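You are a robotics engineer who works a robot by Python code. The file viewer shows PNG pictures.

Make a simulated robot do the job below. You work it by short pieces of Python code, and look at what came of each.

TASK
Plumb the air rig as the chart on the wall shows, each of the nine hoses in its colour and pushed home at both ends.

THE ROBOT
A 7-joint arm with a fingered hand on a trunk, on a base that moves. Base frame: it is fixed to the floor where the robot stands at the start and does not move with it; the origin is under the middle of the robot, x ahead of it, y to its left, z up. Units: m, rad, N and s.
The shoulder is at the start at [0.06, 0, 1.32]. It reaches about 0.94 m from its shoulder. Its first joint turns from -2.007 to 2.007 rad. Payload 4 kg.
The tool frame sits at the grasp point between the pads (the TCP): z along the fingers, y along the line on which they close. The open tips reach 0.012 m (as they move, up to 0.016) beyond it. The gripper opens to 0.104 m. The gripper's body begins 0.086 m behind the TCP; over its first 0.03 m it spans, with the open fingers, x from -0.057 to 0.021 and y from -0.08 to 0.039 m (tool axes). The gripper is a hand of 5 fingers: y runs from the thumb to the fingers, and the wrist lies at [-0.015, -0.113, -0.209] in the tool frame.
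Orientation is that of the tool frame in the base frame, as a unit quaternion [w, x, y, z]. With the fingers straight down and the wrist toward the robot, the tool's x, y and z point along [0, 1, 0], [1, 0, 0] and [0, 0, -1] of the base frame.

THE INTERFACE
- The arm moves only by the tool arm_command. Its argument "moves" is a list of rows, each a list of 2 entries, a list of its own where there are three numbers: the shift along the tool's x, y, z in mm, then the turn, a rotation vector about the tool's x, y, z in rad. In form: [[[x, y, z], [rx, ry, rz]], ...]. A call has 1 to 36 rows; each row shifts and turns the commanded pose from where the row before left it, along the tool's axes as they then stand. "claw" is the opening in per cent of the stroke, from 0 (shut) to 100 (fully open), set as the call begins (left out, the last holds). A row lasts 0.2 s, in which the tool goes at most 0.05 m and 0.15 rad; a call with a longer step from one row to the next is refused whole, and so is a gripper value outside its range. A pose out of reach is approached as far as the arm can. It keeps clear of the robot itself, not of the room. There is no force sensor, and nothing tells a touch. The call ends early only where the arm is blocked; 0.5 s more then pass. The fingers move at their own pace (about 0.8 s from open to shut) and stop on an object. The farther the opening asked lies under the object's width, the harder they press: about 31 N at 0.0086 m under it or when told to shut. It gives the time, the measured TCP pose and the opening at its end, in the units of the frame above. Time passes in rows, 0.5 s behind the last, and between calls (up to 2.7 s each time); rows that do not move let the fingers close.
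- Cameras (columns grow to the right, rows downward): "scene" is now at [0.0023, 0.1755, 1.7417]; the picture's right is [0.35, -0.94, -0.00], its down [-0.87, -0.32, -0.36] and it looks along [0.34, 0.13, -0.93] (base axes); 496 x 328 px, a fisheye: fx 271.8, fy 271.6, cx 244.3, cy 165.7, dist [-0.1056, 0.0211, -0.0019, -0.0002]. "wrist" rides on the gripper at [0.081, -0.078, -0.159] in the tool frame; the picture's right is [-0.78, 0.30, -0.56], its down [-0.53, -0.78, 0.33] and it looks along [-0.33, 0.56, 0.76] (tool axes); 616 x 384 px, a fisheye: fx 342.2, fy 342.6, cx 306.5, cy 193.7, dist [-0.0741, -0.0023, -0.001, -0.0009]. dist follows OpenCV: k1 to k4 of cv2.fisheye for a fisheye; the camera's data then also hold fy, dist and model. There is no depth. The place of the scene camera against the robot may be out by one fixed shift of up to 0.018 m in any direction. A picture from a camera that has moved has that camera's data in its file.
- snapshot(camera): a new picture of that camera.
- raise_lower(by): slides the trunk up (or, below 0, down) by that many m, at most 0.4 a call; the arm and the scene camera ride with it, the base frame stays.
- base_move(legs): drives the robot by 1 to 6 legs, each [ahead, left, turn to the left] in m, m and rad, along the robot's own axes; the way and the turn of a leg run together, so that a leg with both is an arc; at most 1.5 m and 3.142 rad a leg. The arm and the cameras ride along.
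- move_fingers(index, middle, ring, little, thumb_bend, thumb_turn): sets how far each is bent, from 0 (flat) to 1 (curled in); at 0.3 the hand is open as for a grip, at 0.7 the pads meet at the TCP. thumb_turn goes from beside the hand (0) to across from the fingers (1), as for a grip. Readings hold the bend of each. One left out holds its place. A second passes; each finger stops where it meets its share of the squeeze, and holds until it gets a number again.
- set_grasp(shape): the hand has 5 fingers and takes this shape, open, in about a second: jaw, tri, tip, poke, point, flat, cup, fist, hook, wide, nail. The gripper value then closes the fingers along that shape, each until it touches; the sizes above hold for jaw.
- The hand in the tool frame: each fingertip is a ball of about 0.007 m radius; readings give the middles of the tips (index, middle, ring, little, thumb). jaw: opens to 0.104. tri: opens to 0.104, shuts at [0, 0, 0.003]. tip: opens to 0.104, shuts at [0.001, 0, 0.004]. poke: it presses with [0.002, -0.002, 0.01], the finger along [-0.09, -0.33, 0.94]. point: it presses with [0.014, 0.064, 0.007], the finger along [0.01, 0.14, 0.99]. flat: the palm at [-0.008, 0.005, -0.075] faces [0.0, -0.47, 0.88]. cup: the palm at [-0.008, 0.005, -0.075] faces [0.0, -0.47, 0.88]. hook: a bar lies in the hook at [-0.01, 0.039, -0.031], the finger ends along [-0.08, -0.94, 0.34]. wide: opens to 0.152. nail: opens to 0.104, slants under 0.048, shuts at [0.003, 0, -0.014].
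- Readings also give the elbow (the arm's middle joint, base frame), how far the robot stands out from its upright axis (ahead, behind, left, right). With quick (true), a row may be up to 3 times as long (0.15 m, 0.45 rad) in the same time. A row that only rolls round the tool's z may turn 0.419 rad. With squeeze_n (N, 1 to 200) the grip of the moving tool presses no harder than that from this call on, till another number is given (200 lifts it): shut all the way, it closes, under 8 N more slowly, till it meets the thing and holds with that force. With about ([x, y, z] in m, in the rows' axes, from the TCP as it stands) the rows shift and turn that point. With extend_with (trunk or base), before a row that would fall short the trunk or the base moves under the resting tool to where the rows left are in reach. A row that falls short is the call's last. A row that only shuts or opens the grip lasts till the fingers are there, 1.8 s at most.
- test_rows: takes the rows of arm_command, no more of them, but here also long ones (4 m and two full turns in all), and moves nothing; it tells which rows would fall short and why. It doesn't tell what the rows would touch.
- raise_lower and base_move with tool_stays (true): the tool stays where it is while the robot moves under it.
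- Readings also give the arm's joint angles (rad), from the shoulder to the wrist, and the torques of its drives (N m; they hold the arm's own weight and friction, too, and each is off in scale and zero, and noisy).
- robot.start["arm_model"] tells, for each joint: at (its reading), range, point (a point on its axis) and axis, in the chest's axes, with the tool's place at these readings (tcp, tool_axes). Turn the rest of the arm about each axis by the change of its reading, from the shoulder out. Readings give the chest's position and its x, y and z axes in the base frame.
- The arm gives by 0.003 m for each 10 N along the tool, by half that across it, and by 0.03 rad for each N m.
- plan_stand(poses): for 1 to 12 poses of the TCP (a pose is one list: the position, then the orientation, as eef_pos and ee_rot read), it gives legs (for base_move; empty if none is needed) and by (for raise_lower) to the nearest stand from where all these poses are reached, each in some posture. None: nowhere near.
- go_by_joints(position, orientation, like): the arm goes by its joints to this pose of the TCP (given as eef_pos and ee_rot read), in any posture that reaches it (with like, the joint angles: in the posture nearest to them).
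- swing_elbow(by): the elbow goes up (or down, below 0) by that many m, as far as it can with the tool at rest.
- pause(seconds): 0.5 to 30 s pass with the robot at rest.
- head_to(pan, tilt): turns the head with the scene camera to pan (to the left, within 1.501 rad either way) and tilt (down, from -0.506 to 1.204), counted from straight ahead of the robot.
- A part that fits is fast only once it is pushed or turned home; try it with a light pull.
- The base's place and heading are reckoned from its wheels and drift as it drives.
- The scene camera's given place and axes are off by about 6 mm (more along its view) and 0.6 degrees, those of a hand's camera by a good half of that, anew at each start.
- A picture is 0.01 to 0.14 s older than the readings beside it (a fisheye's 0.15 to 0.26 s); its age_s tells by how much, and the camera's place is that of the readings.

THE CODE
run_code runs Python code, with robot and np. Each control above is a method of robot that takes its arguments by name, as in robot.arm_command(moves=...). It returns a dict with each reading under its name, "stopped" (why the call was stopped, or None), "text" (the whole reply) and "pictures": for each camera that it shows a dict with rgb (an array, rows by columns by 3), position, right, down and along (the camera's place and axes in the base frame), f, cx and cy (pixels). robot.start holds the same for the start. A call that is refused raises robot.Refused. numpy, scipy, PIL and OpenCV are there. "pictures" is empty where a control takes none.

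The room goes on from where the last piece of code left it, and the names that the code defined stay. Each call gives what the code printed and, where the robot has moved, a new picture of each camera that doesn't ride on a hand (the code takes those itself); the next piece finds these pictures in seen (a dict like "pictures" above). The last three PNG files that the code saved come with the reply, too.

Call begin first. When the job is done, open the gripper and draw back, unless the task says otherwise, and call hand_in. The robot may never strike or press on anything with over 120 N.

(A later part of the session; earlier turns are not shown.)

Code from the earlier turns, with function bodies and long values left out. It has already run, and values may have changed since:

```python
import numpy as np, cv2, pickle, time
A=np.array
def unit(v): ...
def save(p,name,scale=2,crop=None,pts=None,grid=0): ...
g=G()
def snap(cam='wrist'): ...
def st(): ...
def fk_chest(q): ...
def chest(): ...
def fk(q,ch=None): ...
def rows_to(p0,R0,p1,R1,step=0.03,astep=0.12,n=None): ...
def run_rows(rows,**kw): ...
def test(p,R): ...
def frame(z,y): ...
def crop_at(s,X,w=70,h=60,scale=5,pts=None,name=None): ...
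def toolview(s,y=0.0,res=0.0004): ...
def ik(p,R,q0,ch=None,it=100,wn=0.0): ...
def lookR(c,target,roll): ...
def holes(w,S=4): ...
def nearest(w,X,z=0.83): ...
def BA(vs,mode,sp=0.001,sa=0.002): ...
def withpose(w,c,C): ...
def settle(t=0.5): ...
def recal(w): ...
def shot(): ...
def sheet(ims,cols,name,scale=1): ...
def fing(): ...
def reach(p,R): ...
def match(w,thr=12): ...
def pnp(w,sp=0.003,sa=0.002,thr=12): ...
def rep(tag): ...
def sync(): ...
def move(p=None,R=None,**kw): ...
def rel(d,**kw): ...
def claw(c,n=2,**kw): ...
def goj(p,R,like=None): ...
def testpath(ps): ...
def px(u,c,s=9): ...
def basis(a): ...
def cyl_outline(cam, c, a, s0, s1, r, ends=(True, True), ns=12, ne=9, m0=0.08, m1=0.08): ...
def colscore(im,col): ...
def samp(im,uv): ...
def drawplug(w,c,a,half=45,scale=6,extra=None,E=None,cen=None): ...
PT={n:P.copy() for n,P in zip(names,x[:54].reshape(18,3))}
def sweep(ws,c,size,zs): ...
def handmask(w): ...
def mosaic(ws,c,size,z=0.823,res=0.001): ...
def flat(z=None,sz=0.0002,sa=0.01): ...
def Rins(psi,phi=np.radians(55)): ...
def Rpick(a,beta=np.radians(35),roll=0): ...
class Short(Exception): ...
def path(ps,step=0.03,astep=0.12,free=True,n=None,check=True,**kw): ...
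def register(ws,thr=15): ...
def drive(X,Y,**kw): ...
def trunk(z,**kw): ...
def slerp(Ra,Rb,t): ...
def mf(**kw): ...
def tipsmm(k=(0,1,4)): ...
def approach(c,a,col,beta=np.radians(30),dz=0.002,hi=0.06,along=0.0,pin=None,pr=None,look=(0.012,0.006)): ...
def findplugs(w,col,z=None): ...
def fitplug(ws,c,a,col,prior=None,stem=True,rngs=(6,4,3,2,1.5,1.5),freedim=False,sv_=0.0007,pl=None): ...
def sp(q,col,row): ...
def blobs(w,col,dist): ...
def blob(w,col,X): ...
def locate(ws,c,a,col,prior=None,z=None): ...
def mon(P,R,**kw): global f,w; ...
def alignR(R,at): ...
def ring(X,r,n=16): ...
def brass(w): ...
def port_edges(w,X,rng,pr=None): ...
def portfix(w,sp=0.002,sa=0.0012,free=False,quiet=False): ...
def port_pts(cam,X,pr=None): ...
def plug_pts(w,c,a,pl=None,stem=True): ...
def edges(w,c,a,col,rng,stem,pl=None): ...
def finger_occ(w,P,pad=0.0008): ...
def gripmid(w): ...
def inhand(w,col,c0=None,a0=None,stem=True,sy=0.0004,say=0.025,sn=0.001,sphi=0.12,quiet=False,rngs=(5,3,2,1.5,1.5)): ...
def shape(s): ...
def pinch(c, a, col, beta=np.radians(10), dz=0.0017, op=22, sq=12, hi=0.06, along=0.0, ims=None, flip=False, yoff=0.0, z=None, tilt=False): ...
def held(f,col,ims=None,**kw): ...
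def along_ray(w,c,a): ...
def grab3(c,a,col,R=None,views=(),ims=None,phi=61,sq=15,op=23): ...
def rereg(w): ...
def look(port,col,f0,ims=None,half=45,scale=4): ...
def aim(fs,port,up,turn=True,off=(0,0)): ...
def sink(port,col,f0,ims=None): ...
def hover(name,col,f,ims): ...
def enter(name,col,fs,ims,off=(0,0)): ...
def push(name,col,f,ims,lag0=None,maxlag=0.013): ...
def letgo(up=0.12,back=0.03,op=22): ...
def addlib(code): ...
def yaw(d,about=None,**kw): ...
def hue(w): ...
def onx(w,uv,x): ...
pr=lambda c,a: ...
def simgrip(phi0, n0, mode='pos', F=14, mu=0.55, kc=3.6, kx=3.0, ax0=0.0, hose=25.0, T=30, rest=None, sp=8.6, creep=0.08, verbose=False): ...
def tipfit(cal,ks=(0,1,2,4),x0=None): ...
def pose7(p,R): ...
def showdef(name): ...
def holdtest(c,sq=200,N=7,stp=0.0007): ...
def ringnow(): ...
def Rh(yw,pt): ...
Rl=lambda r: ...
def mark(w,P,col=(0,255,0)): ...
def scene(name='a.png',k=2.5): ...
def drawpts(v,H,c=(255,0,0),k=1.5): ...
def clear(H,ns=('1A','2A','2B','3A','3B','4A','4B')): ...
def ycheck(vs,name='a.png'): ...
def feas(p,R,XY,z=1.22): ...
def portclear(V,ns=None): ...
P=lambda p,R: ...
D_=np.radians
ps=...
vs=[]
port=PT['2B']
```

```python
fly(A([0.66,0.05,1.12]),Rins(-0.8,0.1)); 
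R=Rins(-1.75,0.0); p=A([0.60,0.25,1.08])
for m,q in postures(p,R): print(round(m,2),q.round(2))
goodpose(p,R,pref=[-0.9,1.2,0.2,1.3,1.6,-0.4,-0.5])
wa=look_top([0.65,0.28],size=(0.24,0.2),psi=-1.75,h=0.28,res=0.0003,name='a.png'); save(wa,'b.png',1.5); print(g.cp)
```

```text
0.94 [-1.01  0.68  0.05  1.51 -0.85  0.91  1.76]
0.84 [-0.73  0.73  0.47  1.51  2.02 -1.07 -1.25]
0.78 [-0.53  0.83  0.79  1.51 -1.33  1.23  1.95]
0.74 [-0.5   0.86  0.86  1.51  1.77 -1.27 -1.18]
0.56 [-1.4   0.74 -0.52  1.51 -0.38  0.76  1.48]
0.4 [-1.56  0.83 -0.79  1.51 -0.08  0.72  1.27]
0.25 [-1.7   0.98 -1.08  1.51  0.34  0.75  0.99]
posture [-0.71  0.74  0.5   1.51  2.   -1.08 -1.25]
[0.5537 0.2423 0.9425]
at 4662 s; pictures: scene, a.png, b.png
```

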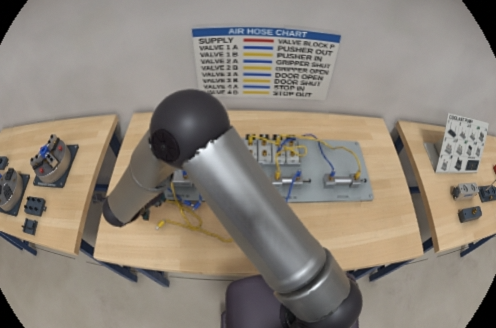

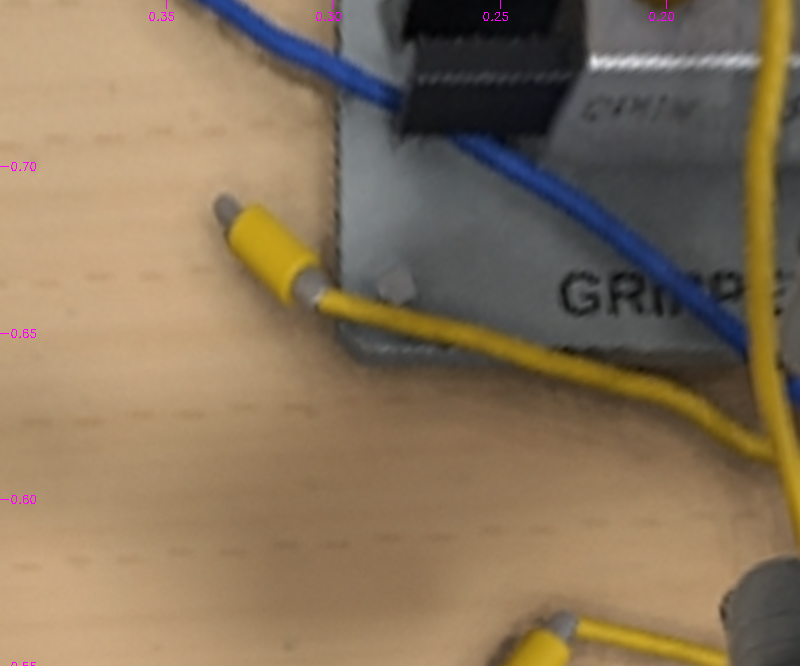

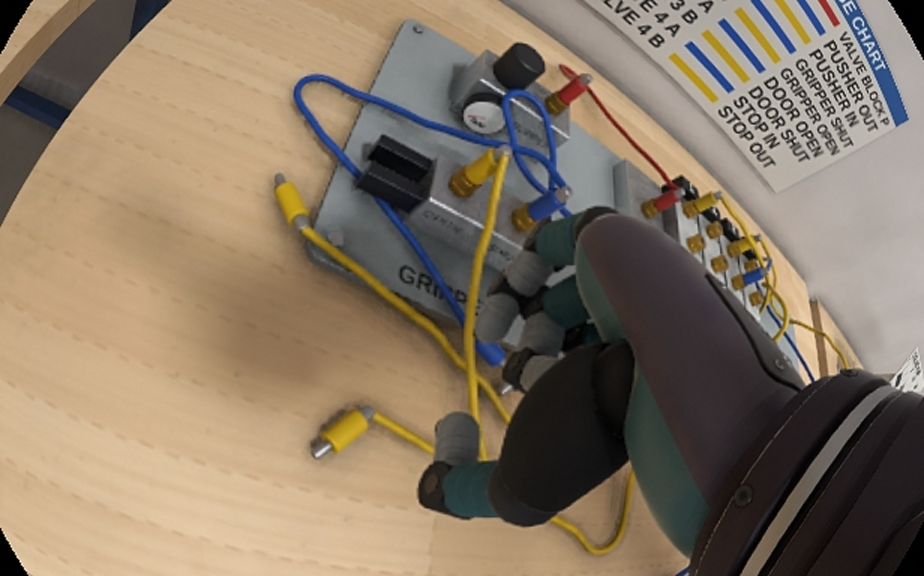

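```python
col='y'; wa=look_top([0.658,0.30],size=(0.24,0.2),psi=-1.83,h=0.24,res=0.0003,name=None)
f=fitplug([wa],[0.674,0.319,0.829],unit([0.75,0.66,-0.1]),col,lambda c,a:np.r_[(c[2]-0.8285)/0.001,(a[2]+0.1)/0.05],rngs=(9,6,4,3,2,1.5)); J=f['c']-f['a']*0.021; print(f['c'],f['a'],f['n'],f['rms'],J)
d=unit(A([0.27,0.96,0])); hp=J-d*0.0105; y=np.cross([0,0,-1.],d)
topview(wa,hp[:2],(0.12,0.12),0.0002,z=0.8325,name='b.png',marks=[hp,hp+y*0.0152,hp-y*0.0152,J-d*0.03])
R=Rpick(d,D_(18)); P=lambda p,R:(A(p,float)-R@PNAIL,R)
ps=[([0.657,0.295,0.9],R),([0.657,0.295,0.837],R),([0.64,0.30,0.90],Rins(-1.75,D_(0))),([0.53,0.26,0.96],Rins(-0.9,D_(30))),([0.54,0.12,1.02],Rins(-0.1,D_(40))),([0.68,0.0,1.06],Rins(0.5,D_(50))),(PT['2B']+[0,0,0.12],Rins(0.75,D_(55))),(PT['2B']+[0,0,0.04],Rins(0.75,D_(55)))]
print(testpath([P(*p) for p in ps]))
```

```text
[0.6714 0.3171 0.8288] [ 0.7354  0.6543 -0.1766] 57 0.12116956184649791 [0.6559 0.3033 0.8325]
(True, 'every row is in reach')
at 4664 s; pictures: scene, b.png
```

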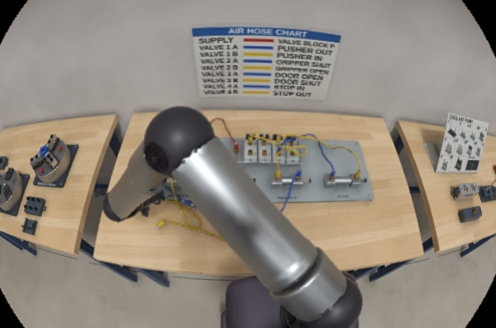

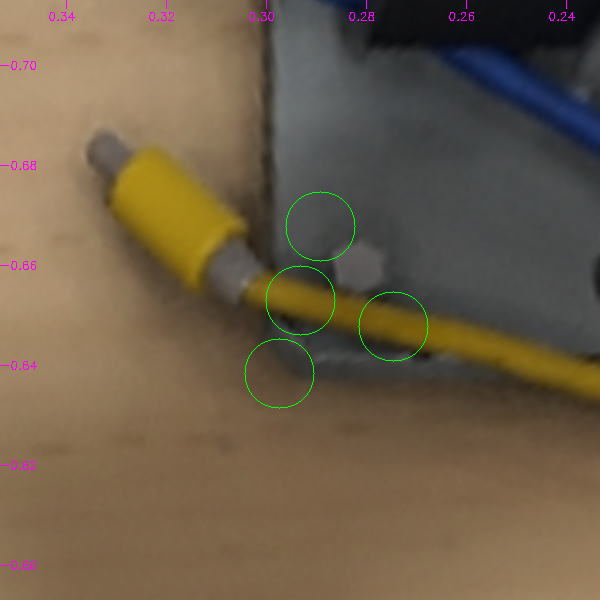

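```python
hp=A([0.6415,0.250,0.8373]); R=npinch(hp,d,beta=-8,op=16); print(pinched())
pin=g.cp+g.cR@PNAIL
ok=softto([pin+[0,0,0.004],pin+[-0.035,0.035,0.003]],step=0.008); print(ok); w=shot(); letgo(18,0.08)
wa=look_top([0.62,0.33],size=(0.24,0.2),psi=-1.83,h=0.24,res=0.0003,name='b.png'); sheet([g.wpre['rgb'],w['rgb']],2,'a.png')
```

```text
touch after 11 mm, F -3.0, z 0.8243
npinch gap 14.5 [[3.8, 1.9, -14.2], [-7.6, -4.1, -54.7], [1.5, -12.6, -14.5]]
True
True
move err [ 2.6502 -1.7792  4.0742] [-0.001   0.0017 -0.0018]
at 4686 s; pictures: scene, b.png, a.png
```

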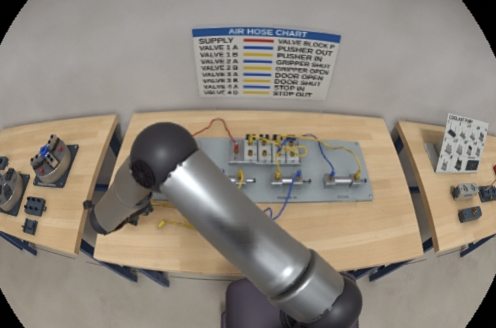

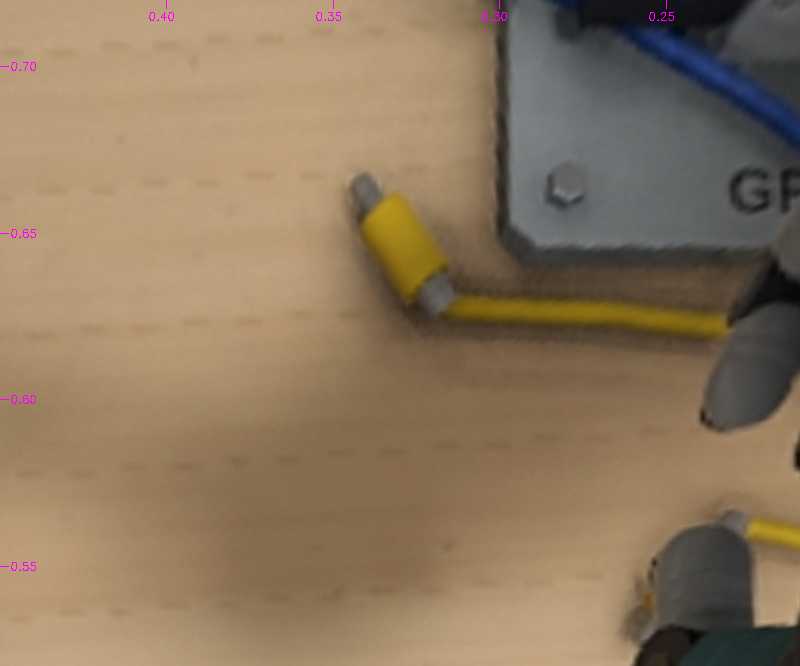

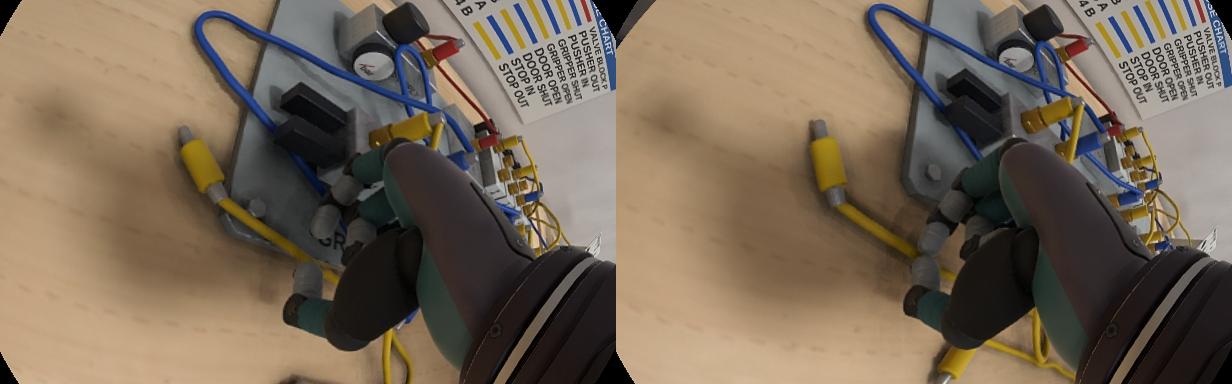

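```python
hp,d=flatgrab(wa,[0.645,0.328],[0.87,0.5],'y',L=0.0112,name='b.png')
R=npinch(hp-[0.001,0,0],d,beta=15,op=15); print(pinched())
rel([0,0,0.02],step=0.01,check=False); w=shot(); sheet([g.wpre['rgb'],w['rgb']],2,'a.png'); print(tipsmm(),pinched())
```

```text
found [0.644  0.3291 0.8273] [ 0.82  0.57 -0.  ] 56 0.1
kink 56 d [-0.01  1.    0.  ] psi -1.56 hp [0.6268 0.306  0.8274]
touch after 7 mm, F -2.6, z 0.8132
npinch gap 18.7 [[4.6, 5.0, -12.9], [-9.4, -6.2, -49.4], [2.9, -13.7, -14.7]]
True
[[4.1, 3.9, -13.0], [-7.6, -2.7, -58.3], [2.6, -10.7, -14.6]] True
at 4698 s; pictures: scene, b.png, a.png
```

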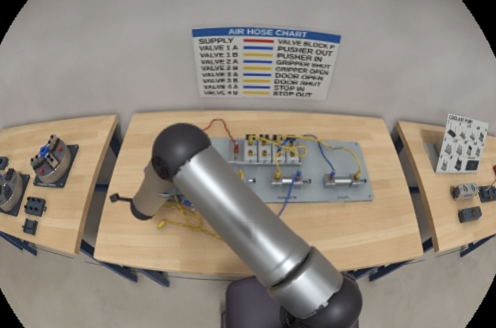

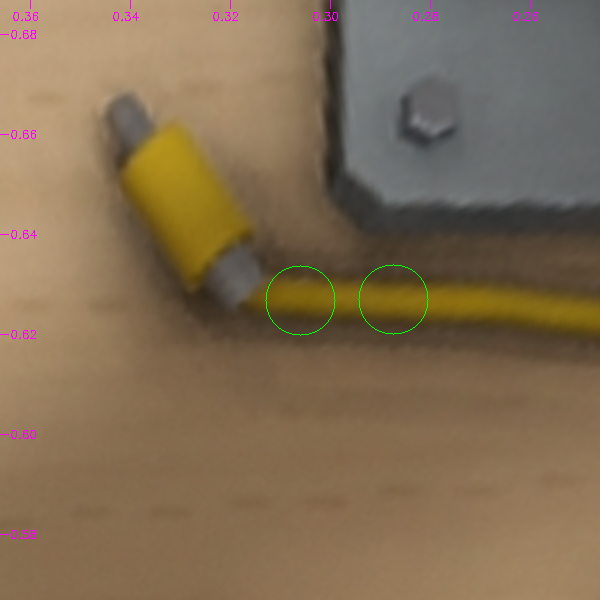

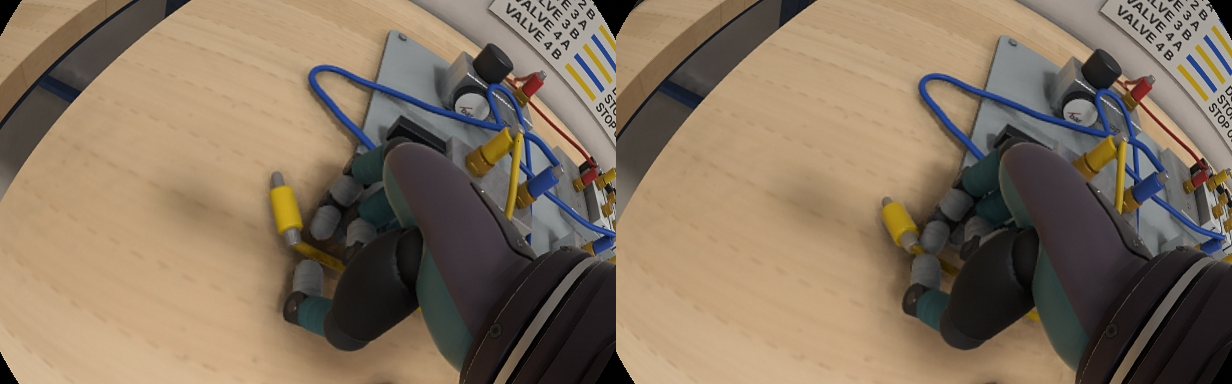

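```python
ps=[([0.60,0.31,0.90],Rins(-1.5,D_(0))),([0.53,0.25,0.95],Rins(-0.9,D_(25))),([0.53,0.13,0.99],Rins(-0.2,D_(35)))]
ps2=[([0.64,0.02,1.05],Rins(0.4,D_(48))),(PT['2B']+[-0.05,0.03,0.13],Rins(0.75,D_(55))),(PT['2B']+[0,0,0.04],Rins(0.75,D_(55)))]
t=testpath([P(*p) for p in ps+ps2]); print(t)
if t[0]:
    ok=softto(ps); print(ok,pinched()); settle(1); w=shot(); save(w,'b.png',1.5); scene('a.png',2); print(g.q.round(2))
```

```text
(True, 'every row is in reach')
True True
[-0.63  0.66  0.28  2.29  0.34 -0.7  -1.16]
at 4717 s; pictures: scene, b.png, a.png
```

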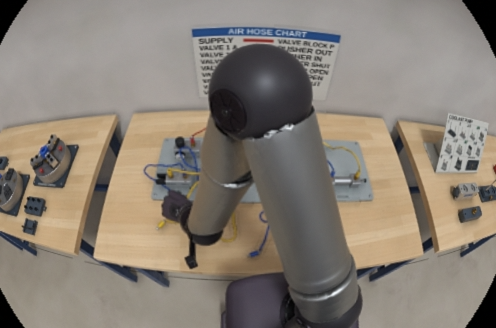

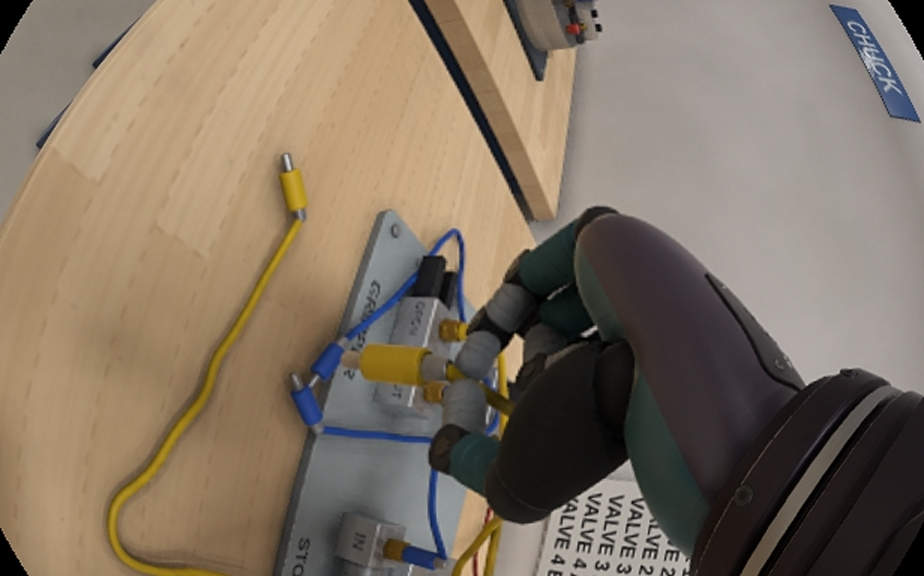

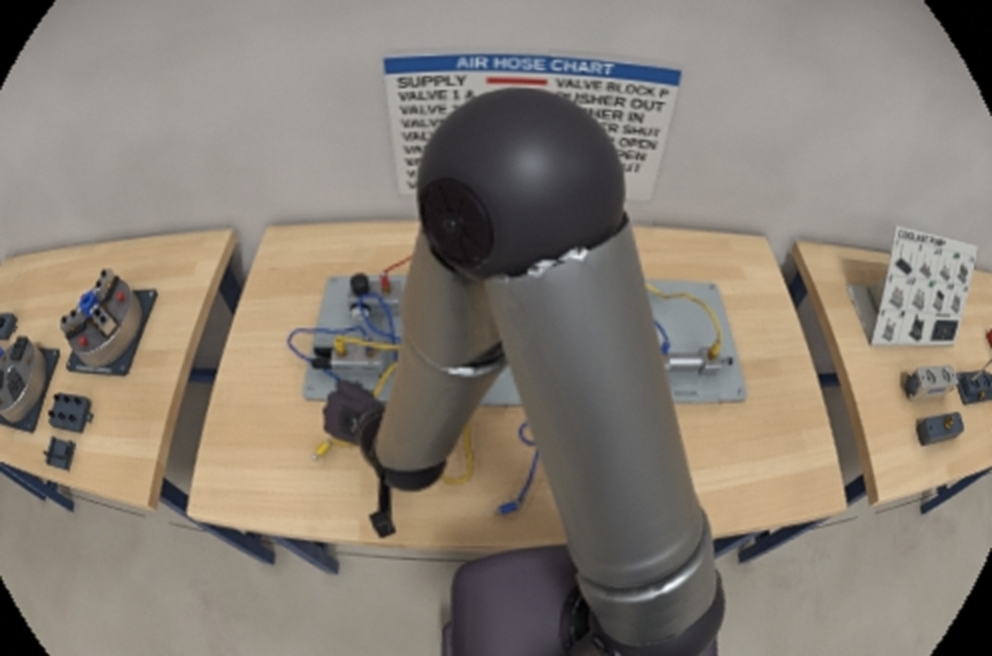

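```python
ok=softto([([0.62,0.03,1.05],Rins(0.35,D_(47))),([0.72,-0.03,1.06],Rins(0.65,D_(53)))]); print(ok,pinched()); settle(1); w=shot(); save(w,'b.png',1.5); scene('a.png',2); print(g.q.round(2))
```

```text
True True
[ 0.27  0.77  0.27  1.79 -1.93 -0.96 -0.41]
at 4736 s; pictures: scene, b.png, a.png
```

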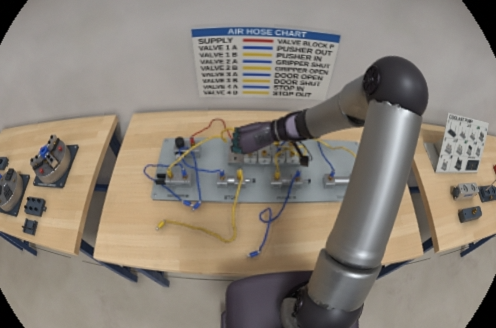

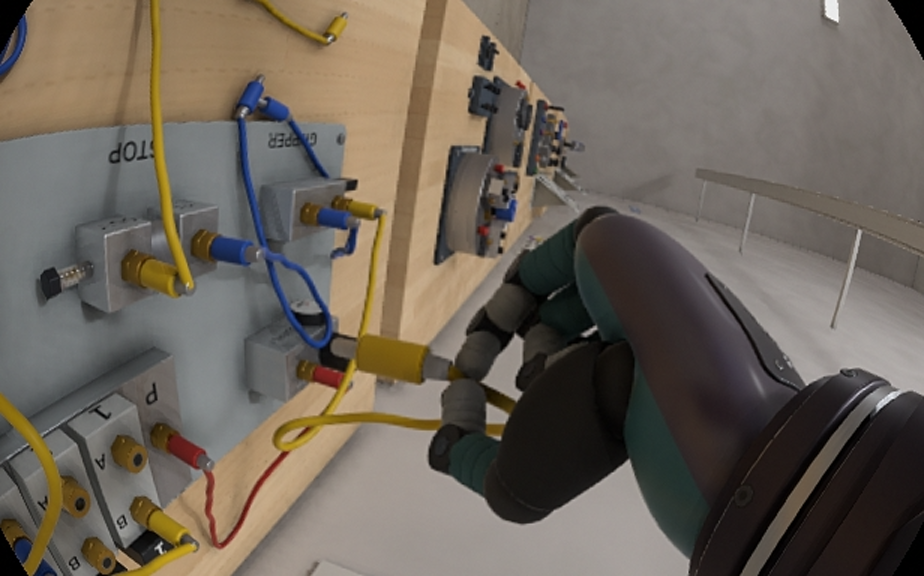

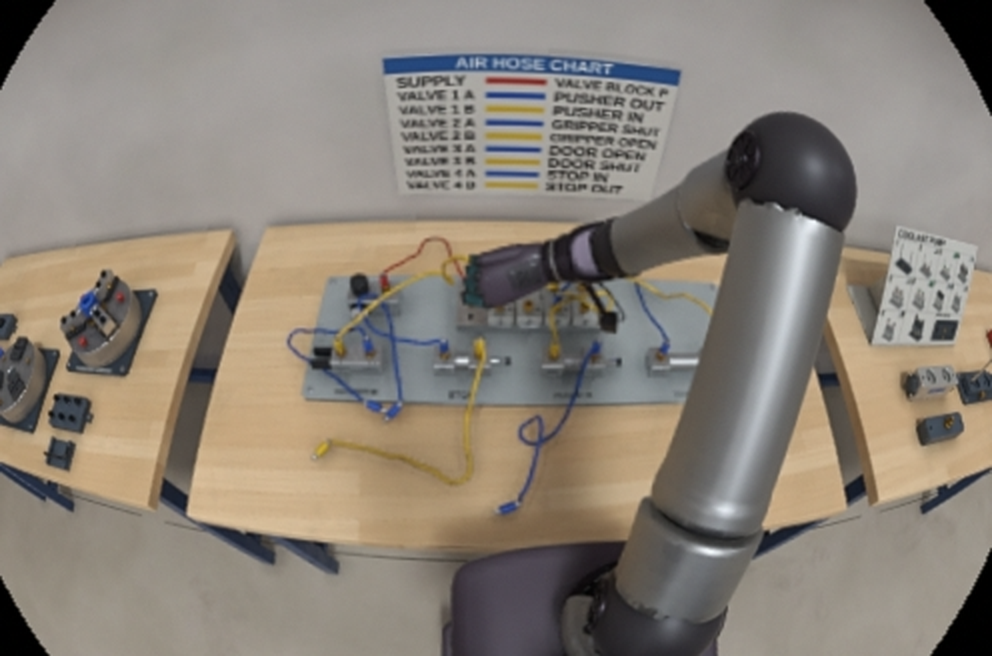

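```python
name='2B'; port=PT[name]; R=Rins(0.75,D_(55)); W=[]
for p in ([0.79,-0.06,1.03],[0.84,-0.09,1.01]):
    ok=softto([(p,R)],lim=0.003); settle(1); w=shot(); W.append(w['rgb']); print(ok,pinched(),((g.p-g.cp)*1000).round(1),tipsmm((0,4)))
    if not ok: break
sheet(W,2,'b.png'); scene('a.png',2)
```

```text
True True [-0.6 -0.9 -2. ] [[4.1, 3.9, -13.0], [4.1, -11.1, -15.3]]
True True [-0.3 -2.2 -0.8] [[4.1, 3.9, -13.0], [4.1, -11.1, -15.3]]
at 4751 s; pictures: scene, b.png, a.png
```

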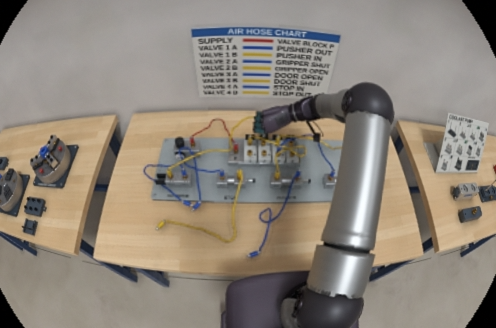

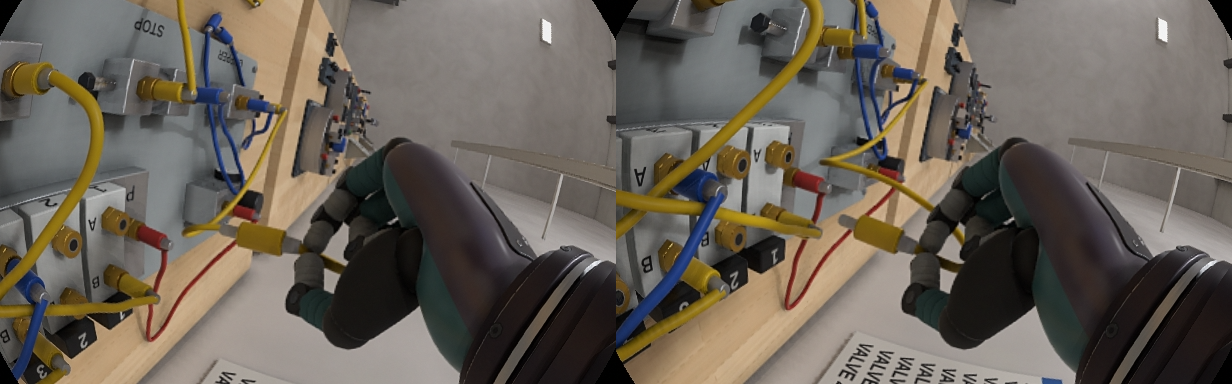

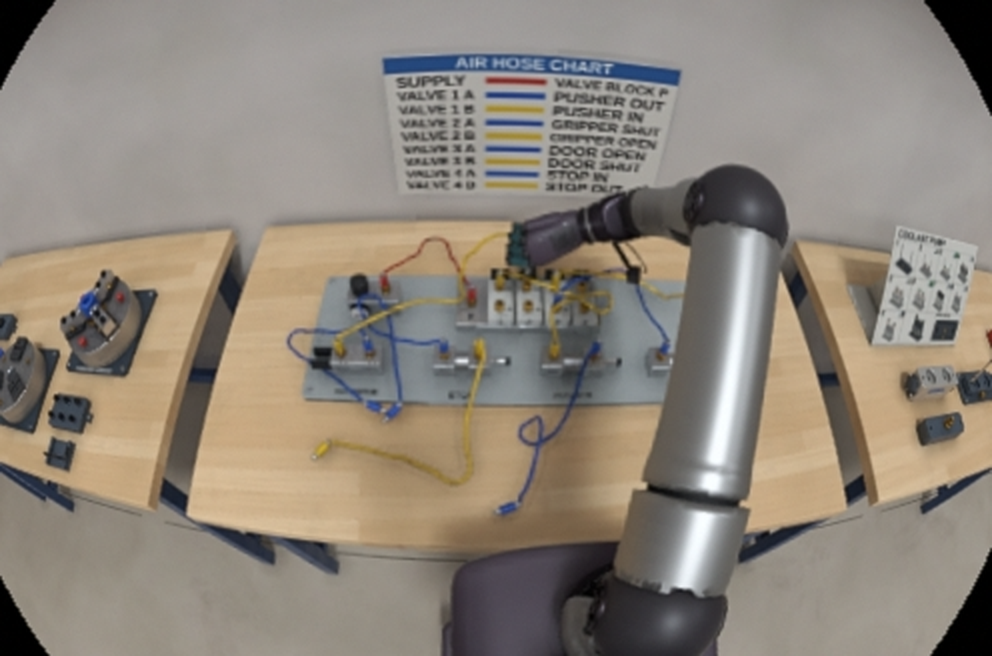

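```python
ok=softto([(port+[0.004,0.003,0.11],R)],lim=0.003); settle(1)
ims=[]; f=findhang(col,ims); linkinfo(f,0.002); deps=[f['dep']]
at=f['w']['tR'].T@f['a']; ct=f['w']['tR'].T@(f['c']-f['w']['tp']); f=stiffit(col,ct,at,ims,port=port,sa=0.3)
move(g.cp+(port+[0.003,0.001,0.025]-f['tip']),None,step=0.006,free=False); settle(1); f=stiffit(col,f['ct'],f['at'],ims,port=port,sa=0.2); linkinfo(f,0.002); print((g.p-g.cp)*1000)
sheet(ims,3,'a.png'); save(f['w'],'b.png',1.5)
```

```text
4756 top [ 13.5  -5.5 -16.1] dep 180.5 a [0.02 0.08] fit 57 0.14 tip [ 0.8677 -0.1168  0.9443]
link [ 8.6 -1.  -0.4] len 8.7 angle -2
4757 ct [29.9 -5.2 -3.6] at [0.77 0.03 0.64] a [0.03 0.08] fit 57 0.14 tip [ 4.4 -5.1 53.6]
4761 ct [29.9 -4.9 -3.3] at [0.77 0.04 0.63] a [0.02 0.08] fit 57 0.17 tip [ 2.2  2.7 24.1]
link [ 8.8 -1.4 -0.9] len 9.0 angle -6
[ 0.6643 -0.2542 -3.3241]
at 4761 s; pictures: scene, a.png, b.png
```

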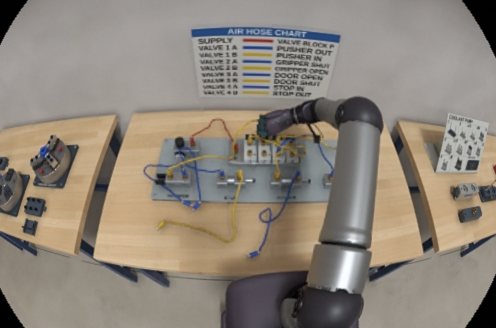

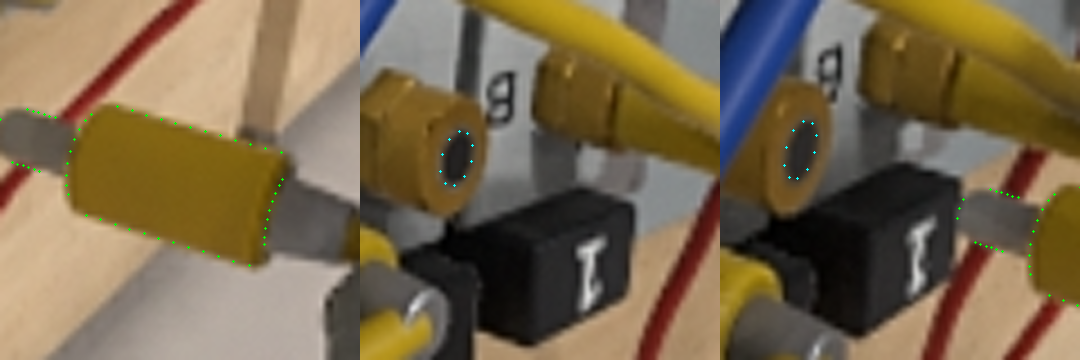

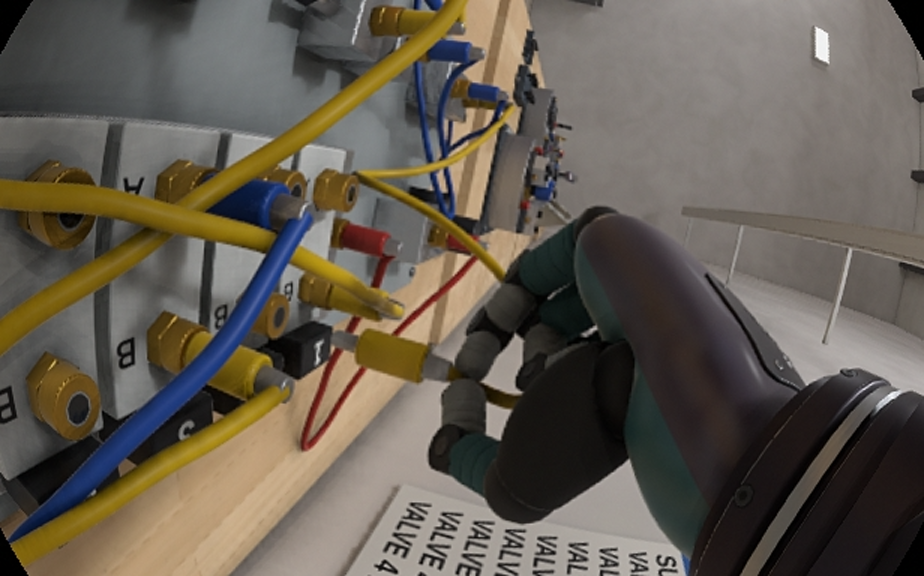

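```python
ims=[]; R=Rins(0.78,D_(63)); top=f['top']; T=f['w']['tp']+f['w']['tR']@top; move(T+[0,0,0.006]-R@top+(g.cp-g.p),R,step=0.005,astep=0.05,free=False); settle(1)
f=hang(col,top,ims,fix=True,port=port,sa=0.08); linkinfo(f,0.002); deps=[0.1805,f['dep']]
move(g.cp+(port+[0.0,0.0,0.008]-f['tip']-f['ray']*0.002),None,step=0.005,free=False); settle(1); f=hang(col,f['top'],ims,fix=True,port=port,sa=0.08); linkinfo(f,0.002); print((g.p-g.cp)*1000,f['w']['position'],f['w']['nfix'])
sheet(ims,3,'a.png'); save(f['w'],'b.png',1.5)
```

```text
4764 top [ 12.7  -4.8 -14.4] dep 182.5 a [0.03 0.08] fit 57 0.15 tip [ 2.9  3.1 31.4]
link [ 7.8 -0.4  1.4] len 8.0 angle 10
4767 top [ 13.1  -5.6 -16. ] dep 180.7 a [0.06 0.16] fit 45 0.24 tip [ 1.1  0.9 10.4]
link [ 8.2 -1.1 -0.2] len 8.3 angle -1
[ 1.5459 -1.3885  0.2652] [ 0.7988 -0.2897  0.9499] 53
at 4767 s; pictures: scene, a.png, b.png
```

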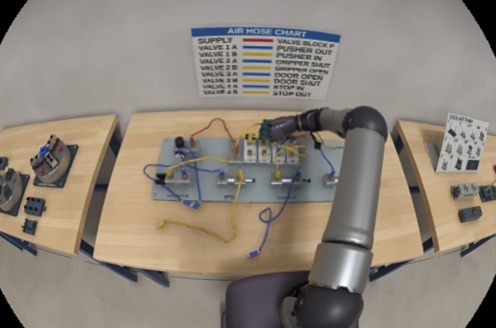

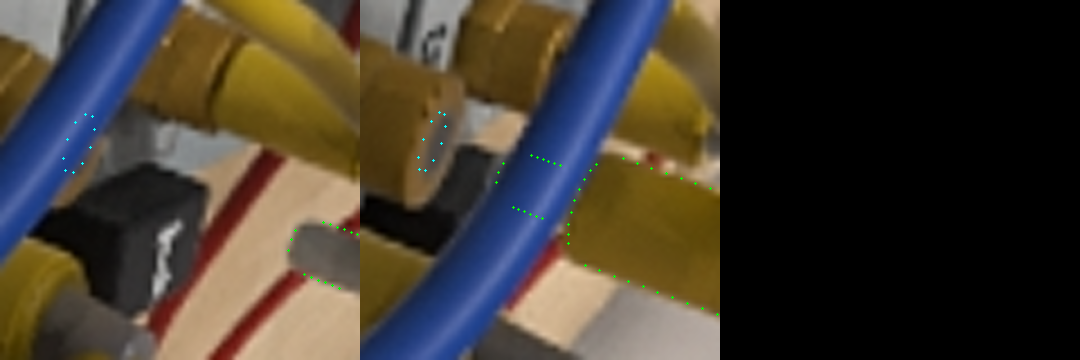

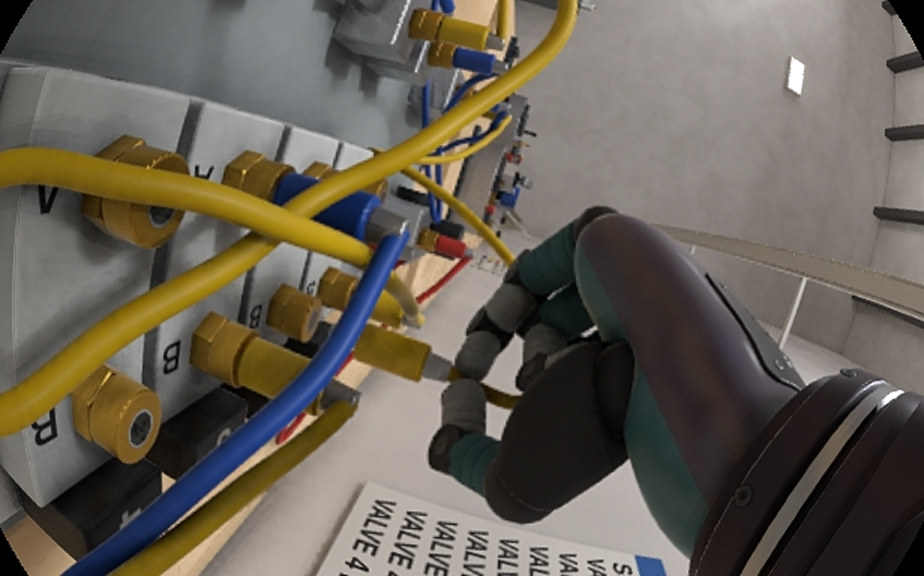

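```python
ims=[]
try:
    f=enter4(name,col,f,ims,deps=[0.1812,0.1815,0.1812],b=0.003,tries=4)
except Short as e: print(e)
sheet(ims[-10:],5,'a.png'); print(tipsmm())
```

```text
try 0 b 3.0 [-0.8  0.1  2.6] top [ 11.8  -3.3 -11.5] a [0.02 0.02]
   ex 2.0 up -1.7 side 0.3 dep -1.2 da [0.02 0.03] F [-0.3 -0.   0.1]
   ex 4.5 up -2.6 side -0.1 dep -1.1 da [0.03 0.03] F [-0.3 -0.2 -1.6]
   ex 7.0 up -3.9 side -0.2 dep -1.7 da [0.02 0.04] F [-0.3  0.1 -3.5]
   ex 9.5 up -5.9 side 0.3 dep -0.5 da [-0.04 -0.02] F [-0.2  0.2 -4. ]
IN 2B
[[4.1, 3.9, -13.0], [-7.6, -2.7, -58.3], [3.8, -10.3, -14.7]]
at 4778 s; pictures: scene, a.png
```

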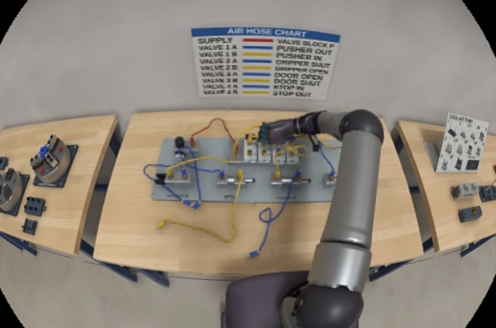

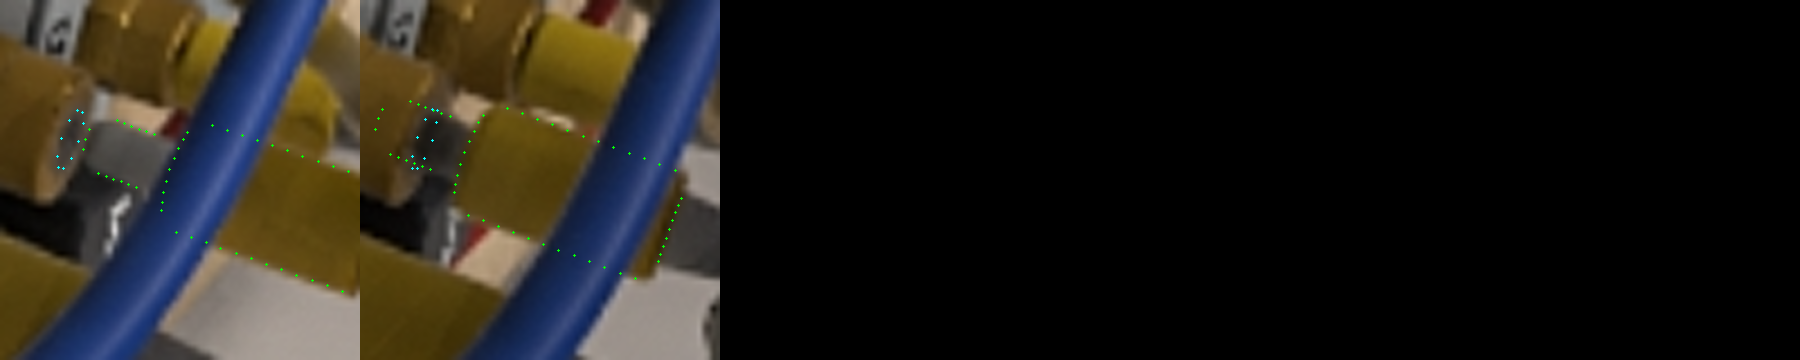

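```python
ims=[]
try: f=pushhose(name,col,f,ims,Fok=12,opn=24)
except Short as e: print(e)
sheet(ims[-5:],5,'a.png'); print(tipsmm()); save(shot(),'b.png',1.5)
```

```text
4778 gap 6.4 scan 7.2 dz -0.2 a [-0.01 -0.  ] fit 25 53 grip-c [ 1.8  1.8 27.1] tq -21.06
4781 gap 4.9 scan 5.8 dz -0.2 a [ 0.01 -0.04] fit 22 50 grip-c [ 0.6  1.4 26.7] tq -19.39
   F [-0.4 -0.3 -6.5]
4783 gap 5.0 scan 5.4 dz -0.8 a [-0.01 -0.01] fit 24 55 grip-c [ 1.9  2.1 26. ] tq -18.19
   F [-0.1  0.  -8.7]
4785 gap 2.3 scan 2.8 dz -1.0 a [-0.01 -0.05] fit 28 50 grip-c [ 1.4  1.2 25.9] tq -18.4
   F [ 0.1  0.3 -8.3]
4786 gap 1.2 scan - dz 0.0 a [ 0.01 -0.06] fit 31 35 grip-c [ 0.4  0.8 26.9] tq -16.46
   F [ -1.1   0.3 -11.3]
4788 gap 1.2 scan 1.4 dz -1.0 a [0.03 0.11] fit 32 40 grip-c [ 2.1  2.5 24.6] tq -14.41
   F [ -0.2  -0.  -14.9]
4792 gap 1.5 scan 1.4 dz -1.0 a [0.05 0.11] fit 30 61 grip-c [-23.2 -18.9  58.1] tq -22.22
2B HOME
[[2.2, 20.2, -14.6], [-9.0, -3.6, -47.4], [1.9, -20.1, -14.7]]
at 4793 s; pictures: scene, a.png, b.png
```

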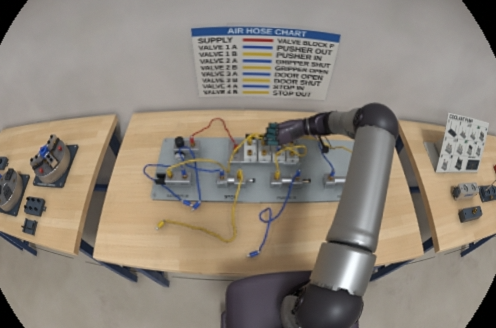

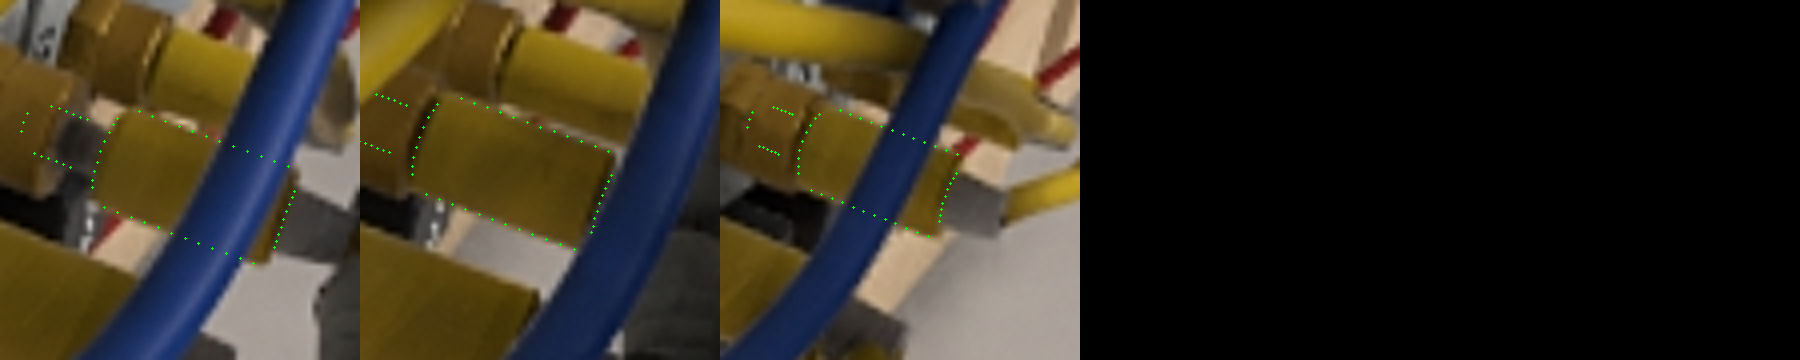

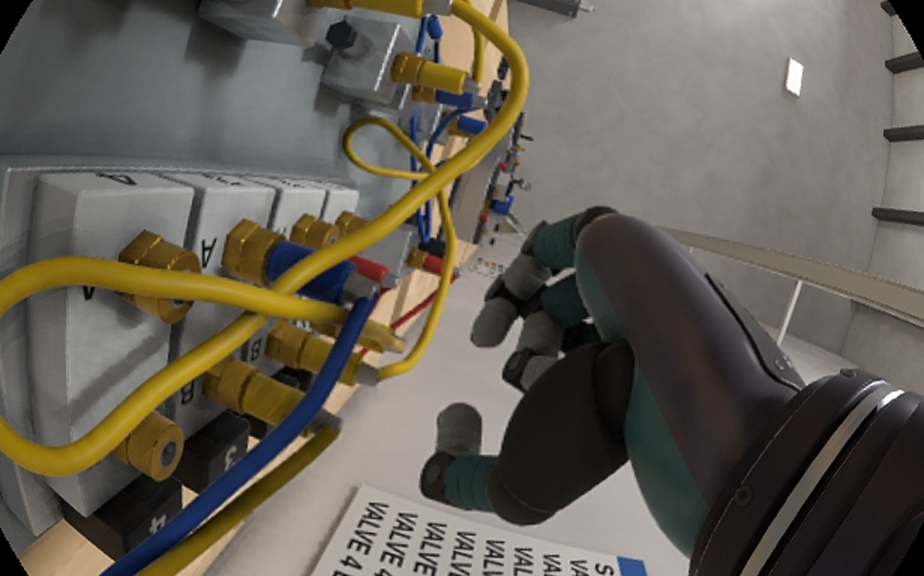

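```python
rel([0,0,0.10],check=False,step=0.02)
V=vblock(poses=((0.3,0.80,-0.08,25),(-0.4,0.84,-0.10,10),(-0.9,0.80,-0.02,25),(-1.5,0.78,-0.10,20)),box=((0.66,0.96),(-0.30,0.12),(0.84,1.04)),z=1.09); portclear(V); sheet([v['rgb'] for v in g.vb],2,'b.png')
wa=look_top([0.68,0.17],size=(0.48,0.40),psi=-0.8,h=0.38,res=0.0005,px=(200,150),name='c.png')
```

```text
1A ['y 11 mm [ 9. -6. 80.]', 'b 96 mm [  1. -96.  20.]']
2A ['y 1 mm [ 1. -0. 94.]', 'b 44 mm [  1. -44.  20.]']
4A ['y 1 mm [ 1. -0.  2.]', 'b 33 mm [23. 24. 40.]']
4B ['y 2 mm [ 1.  2. 32.]', 'b 1 mm [ 1. -0.  8.]']
at 4806 s; pictures: scene, a.png, b.png, c.png
```

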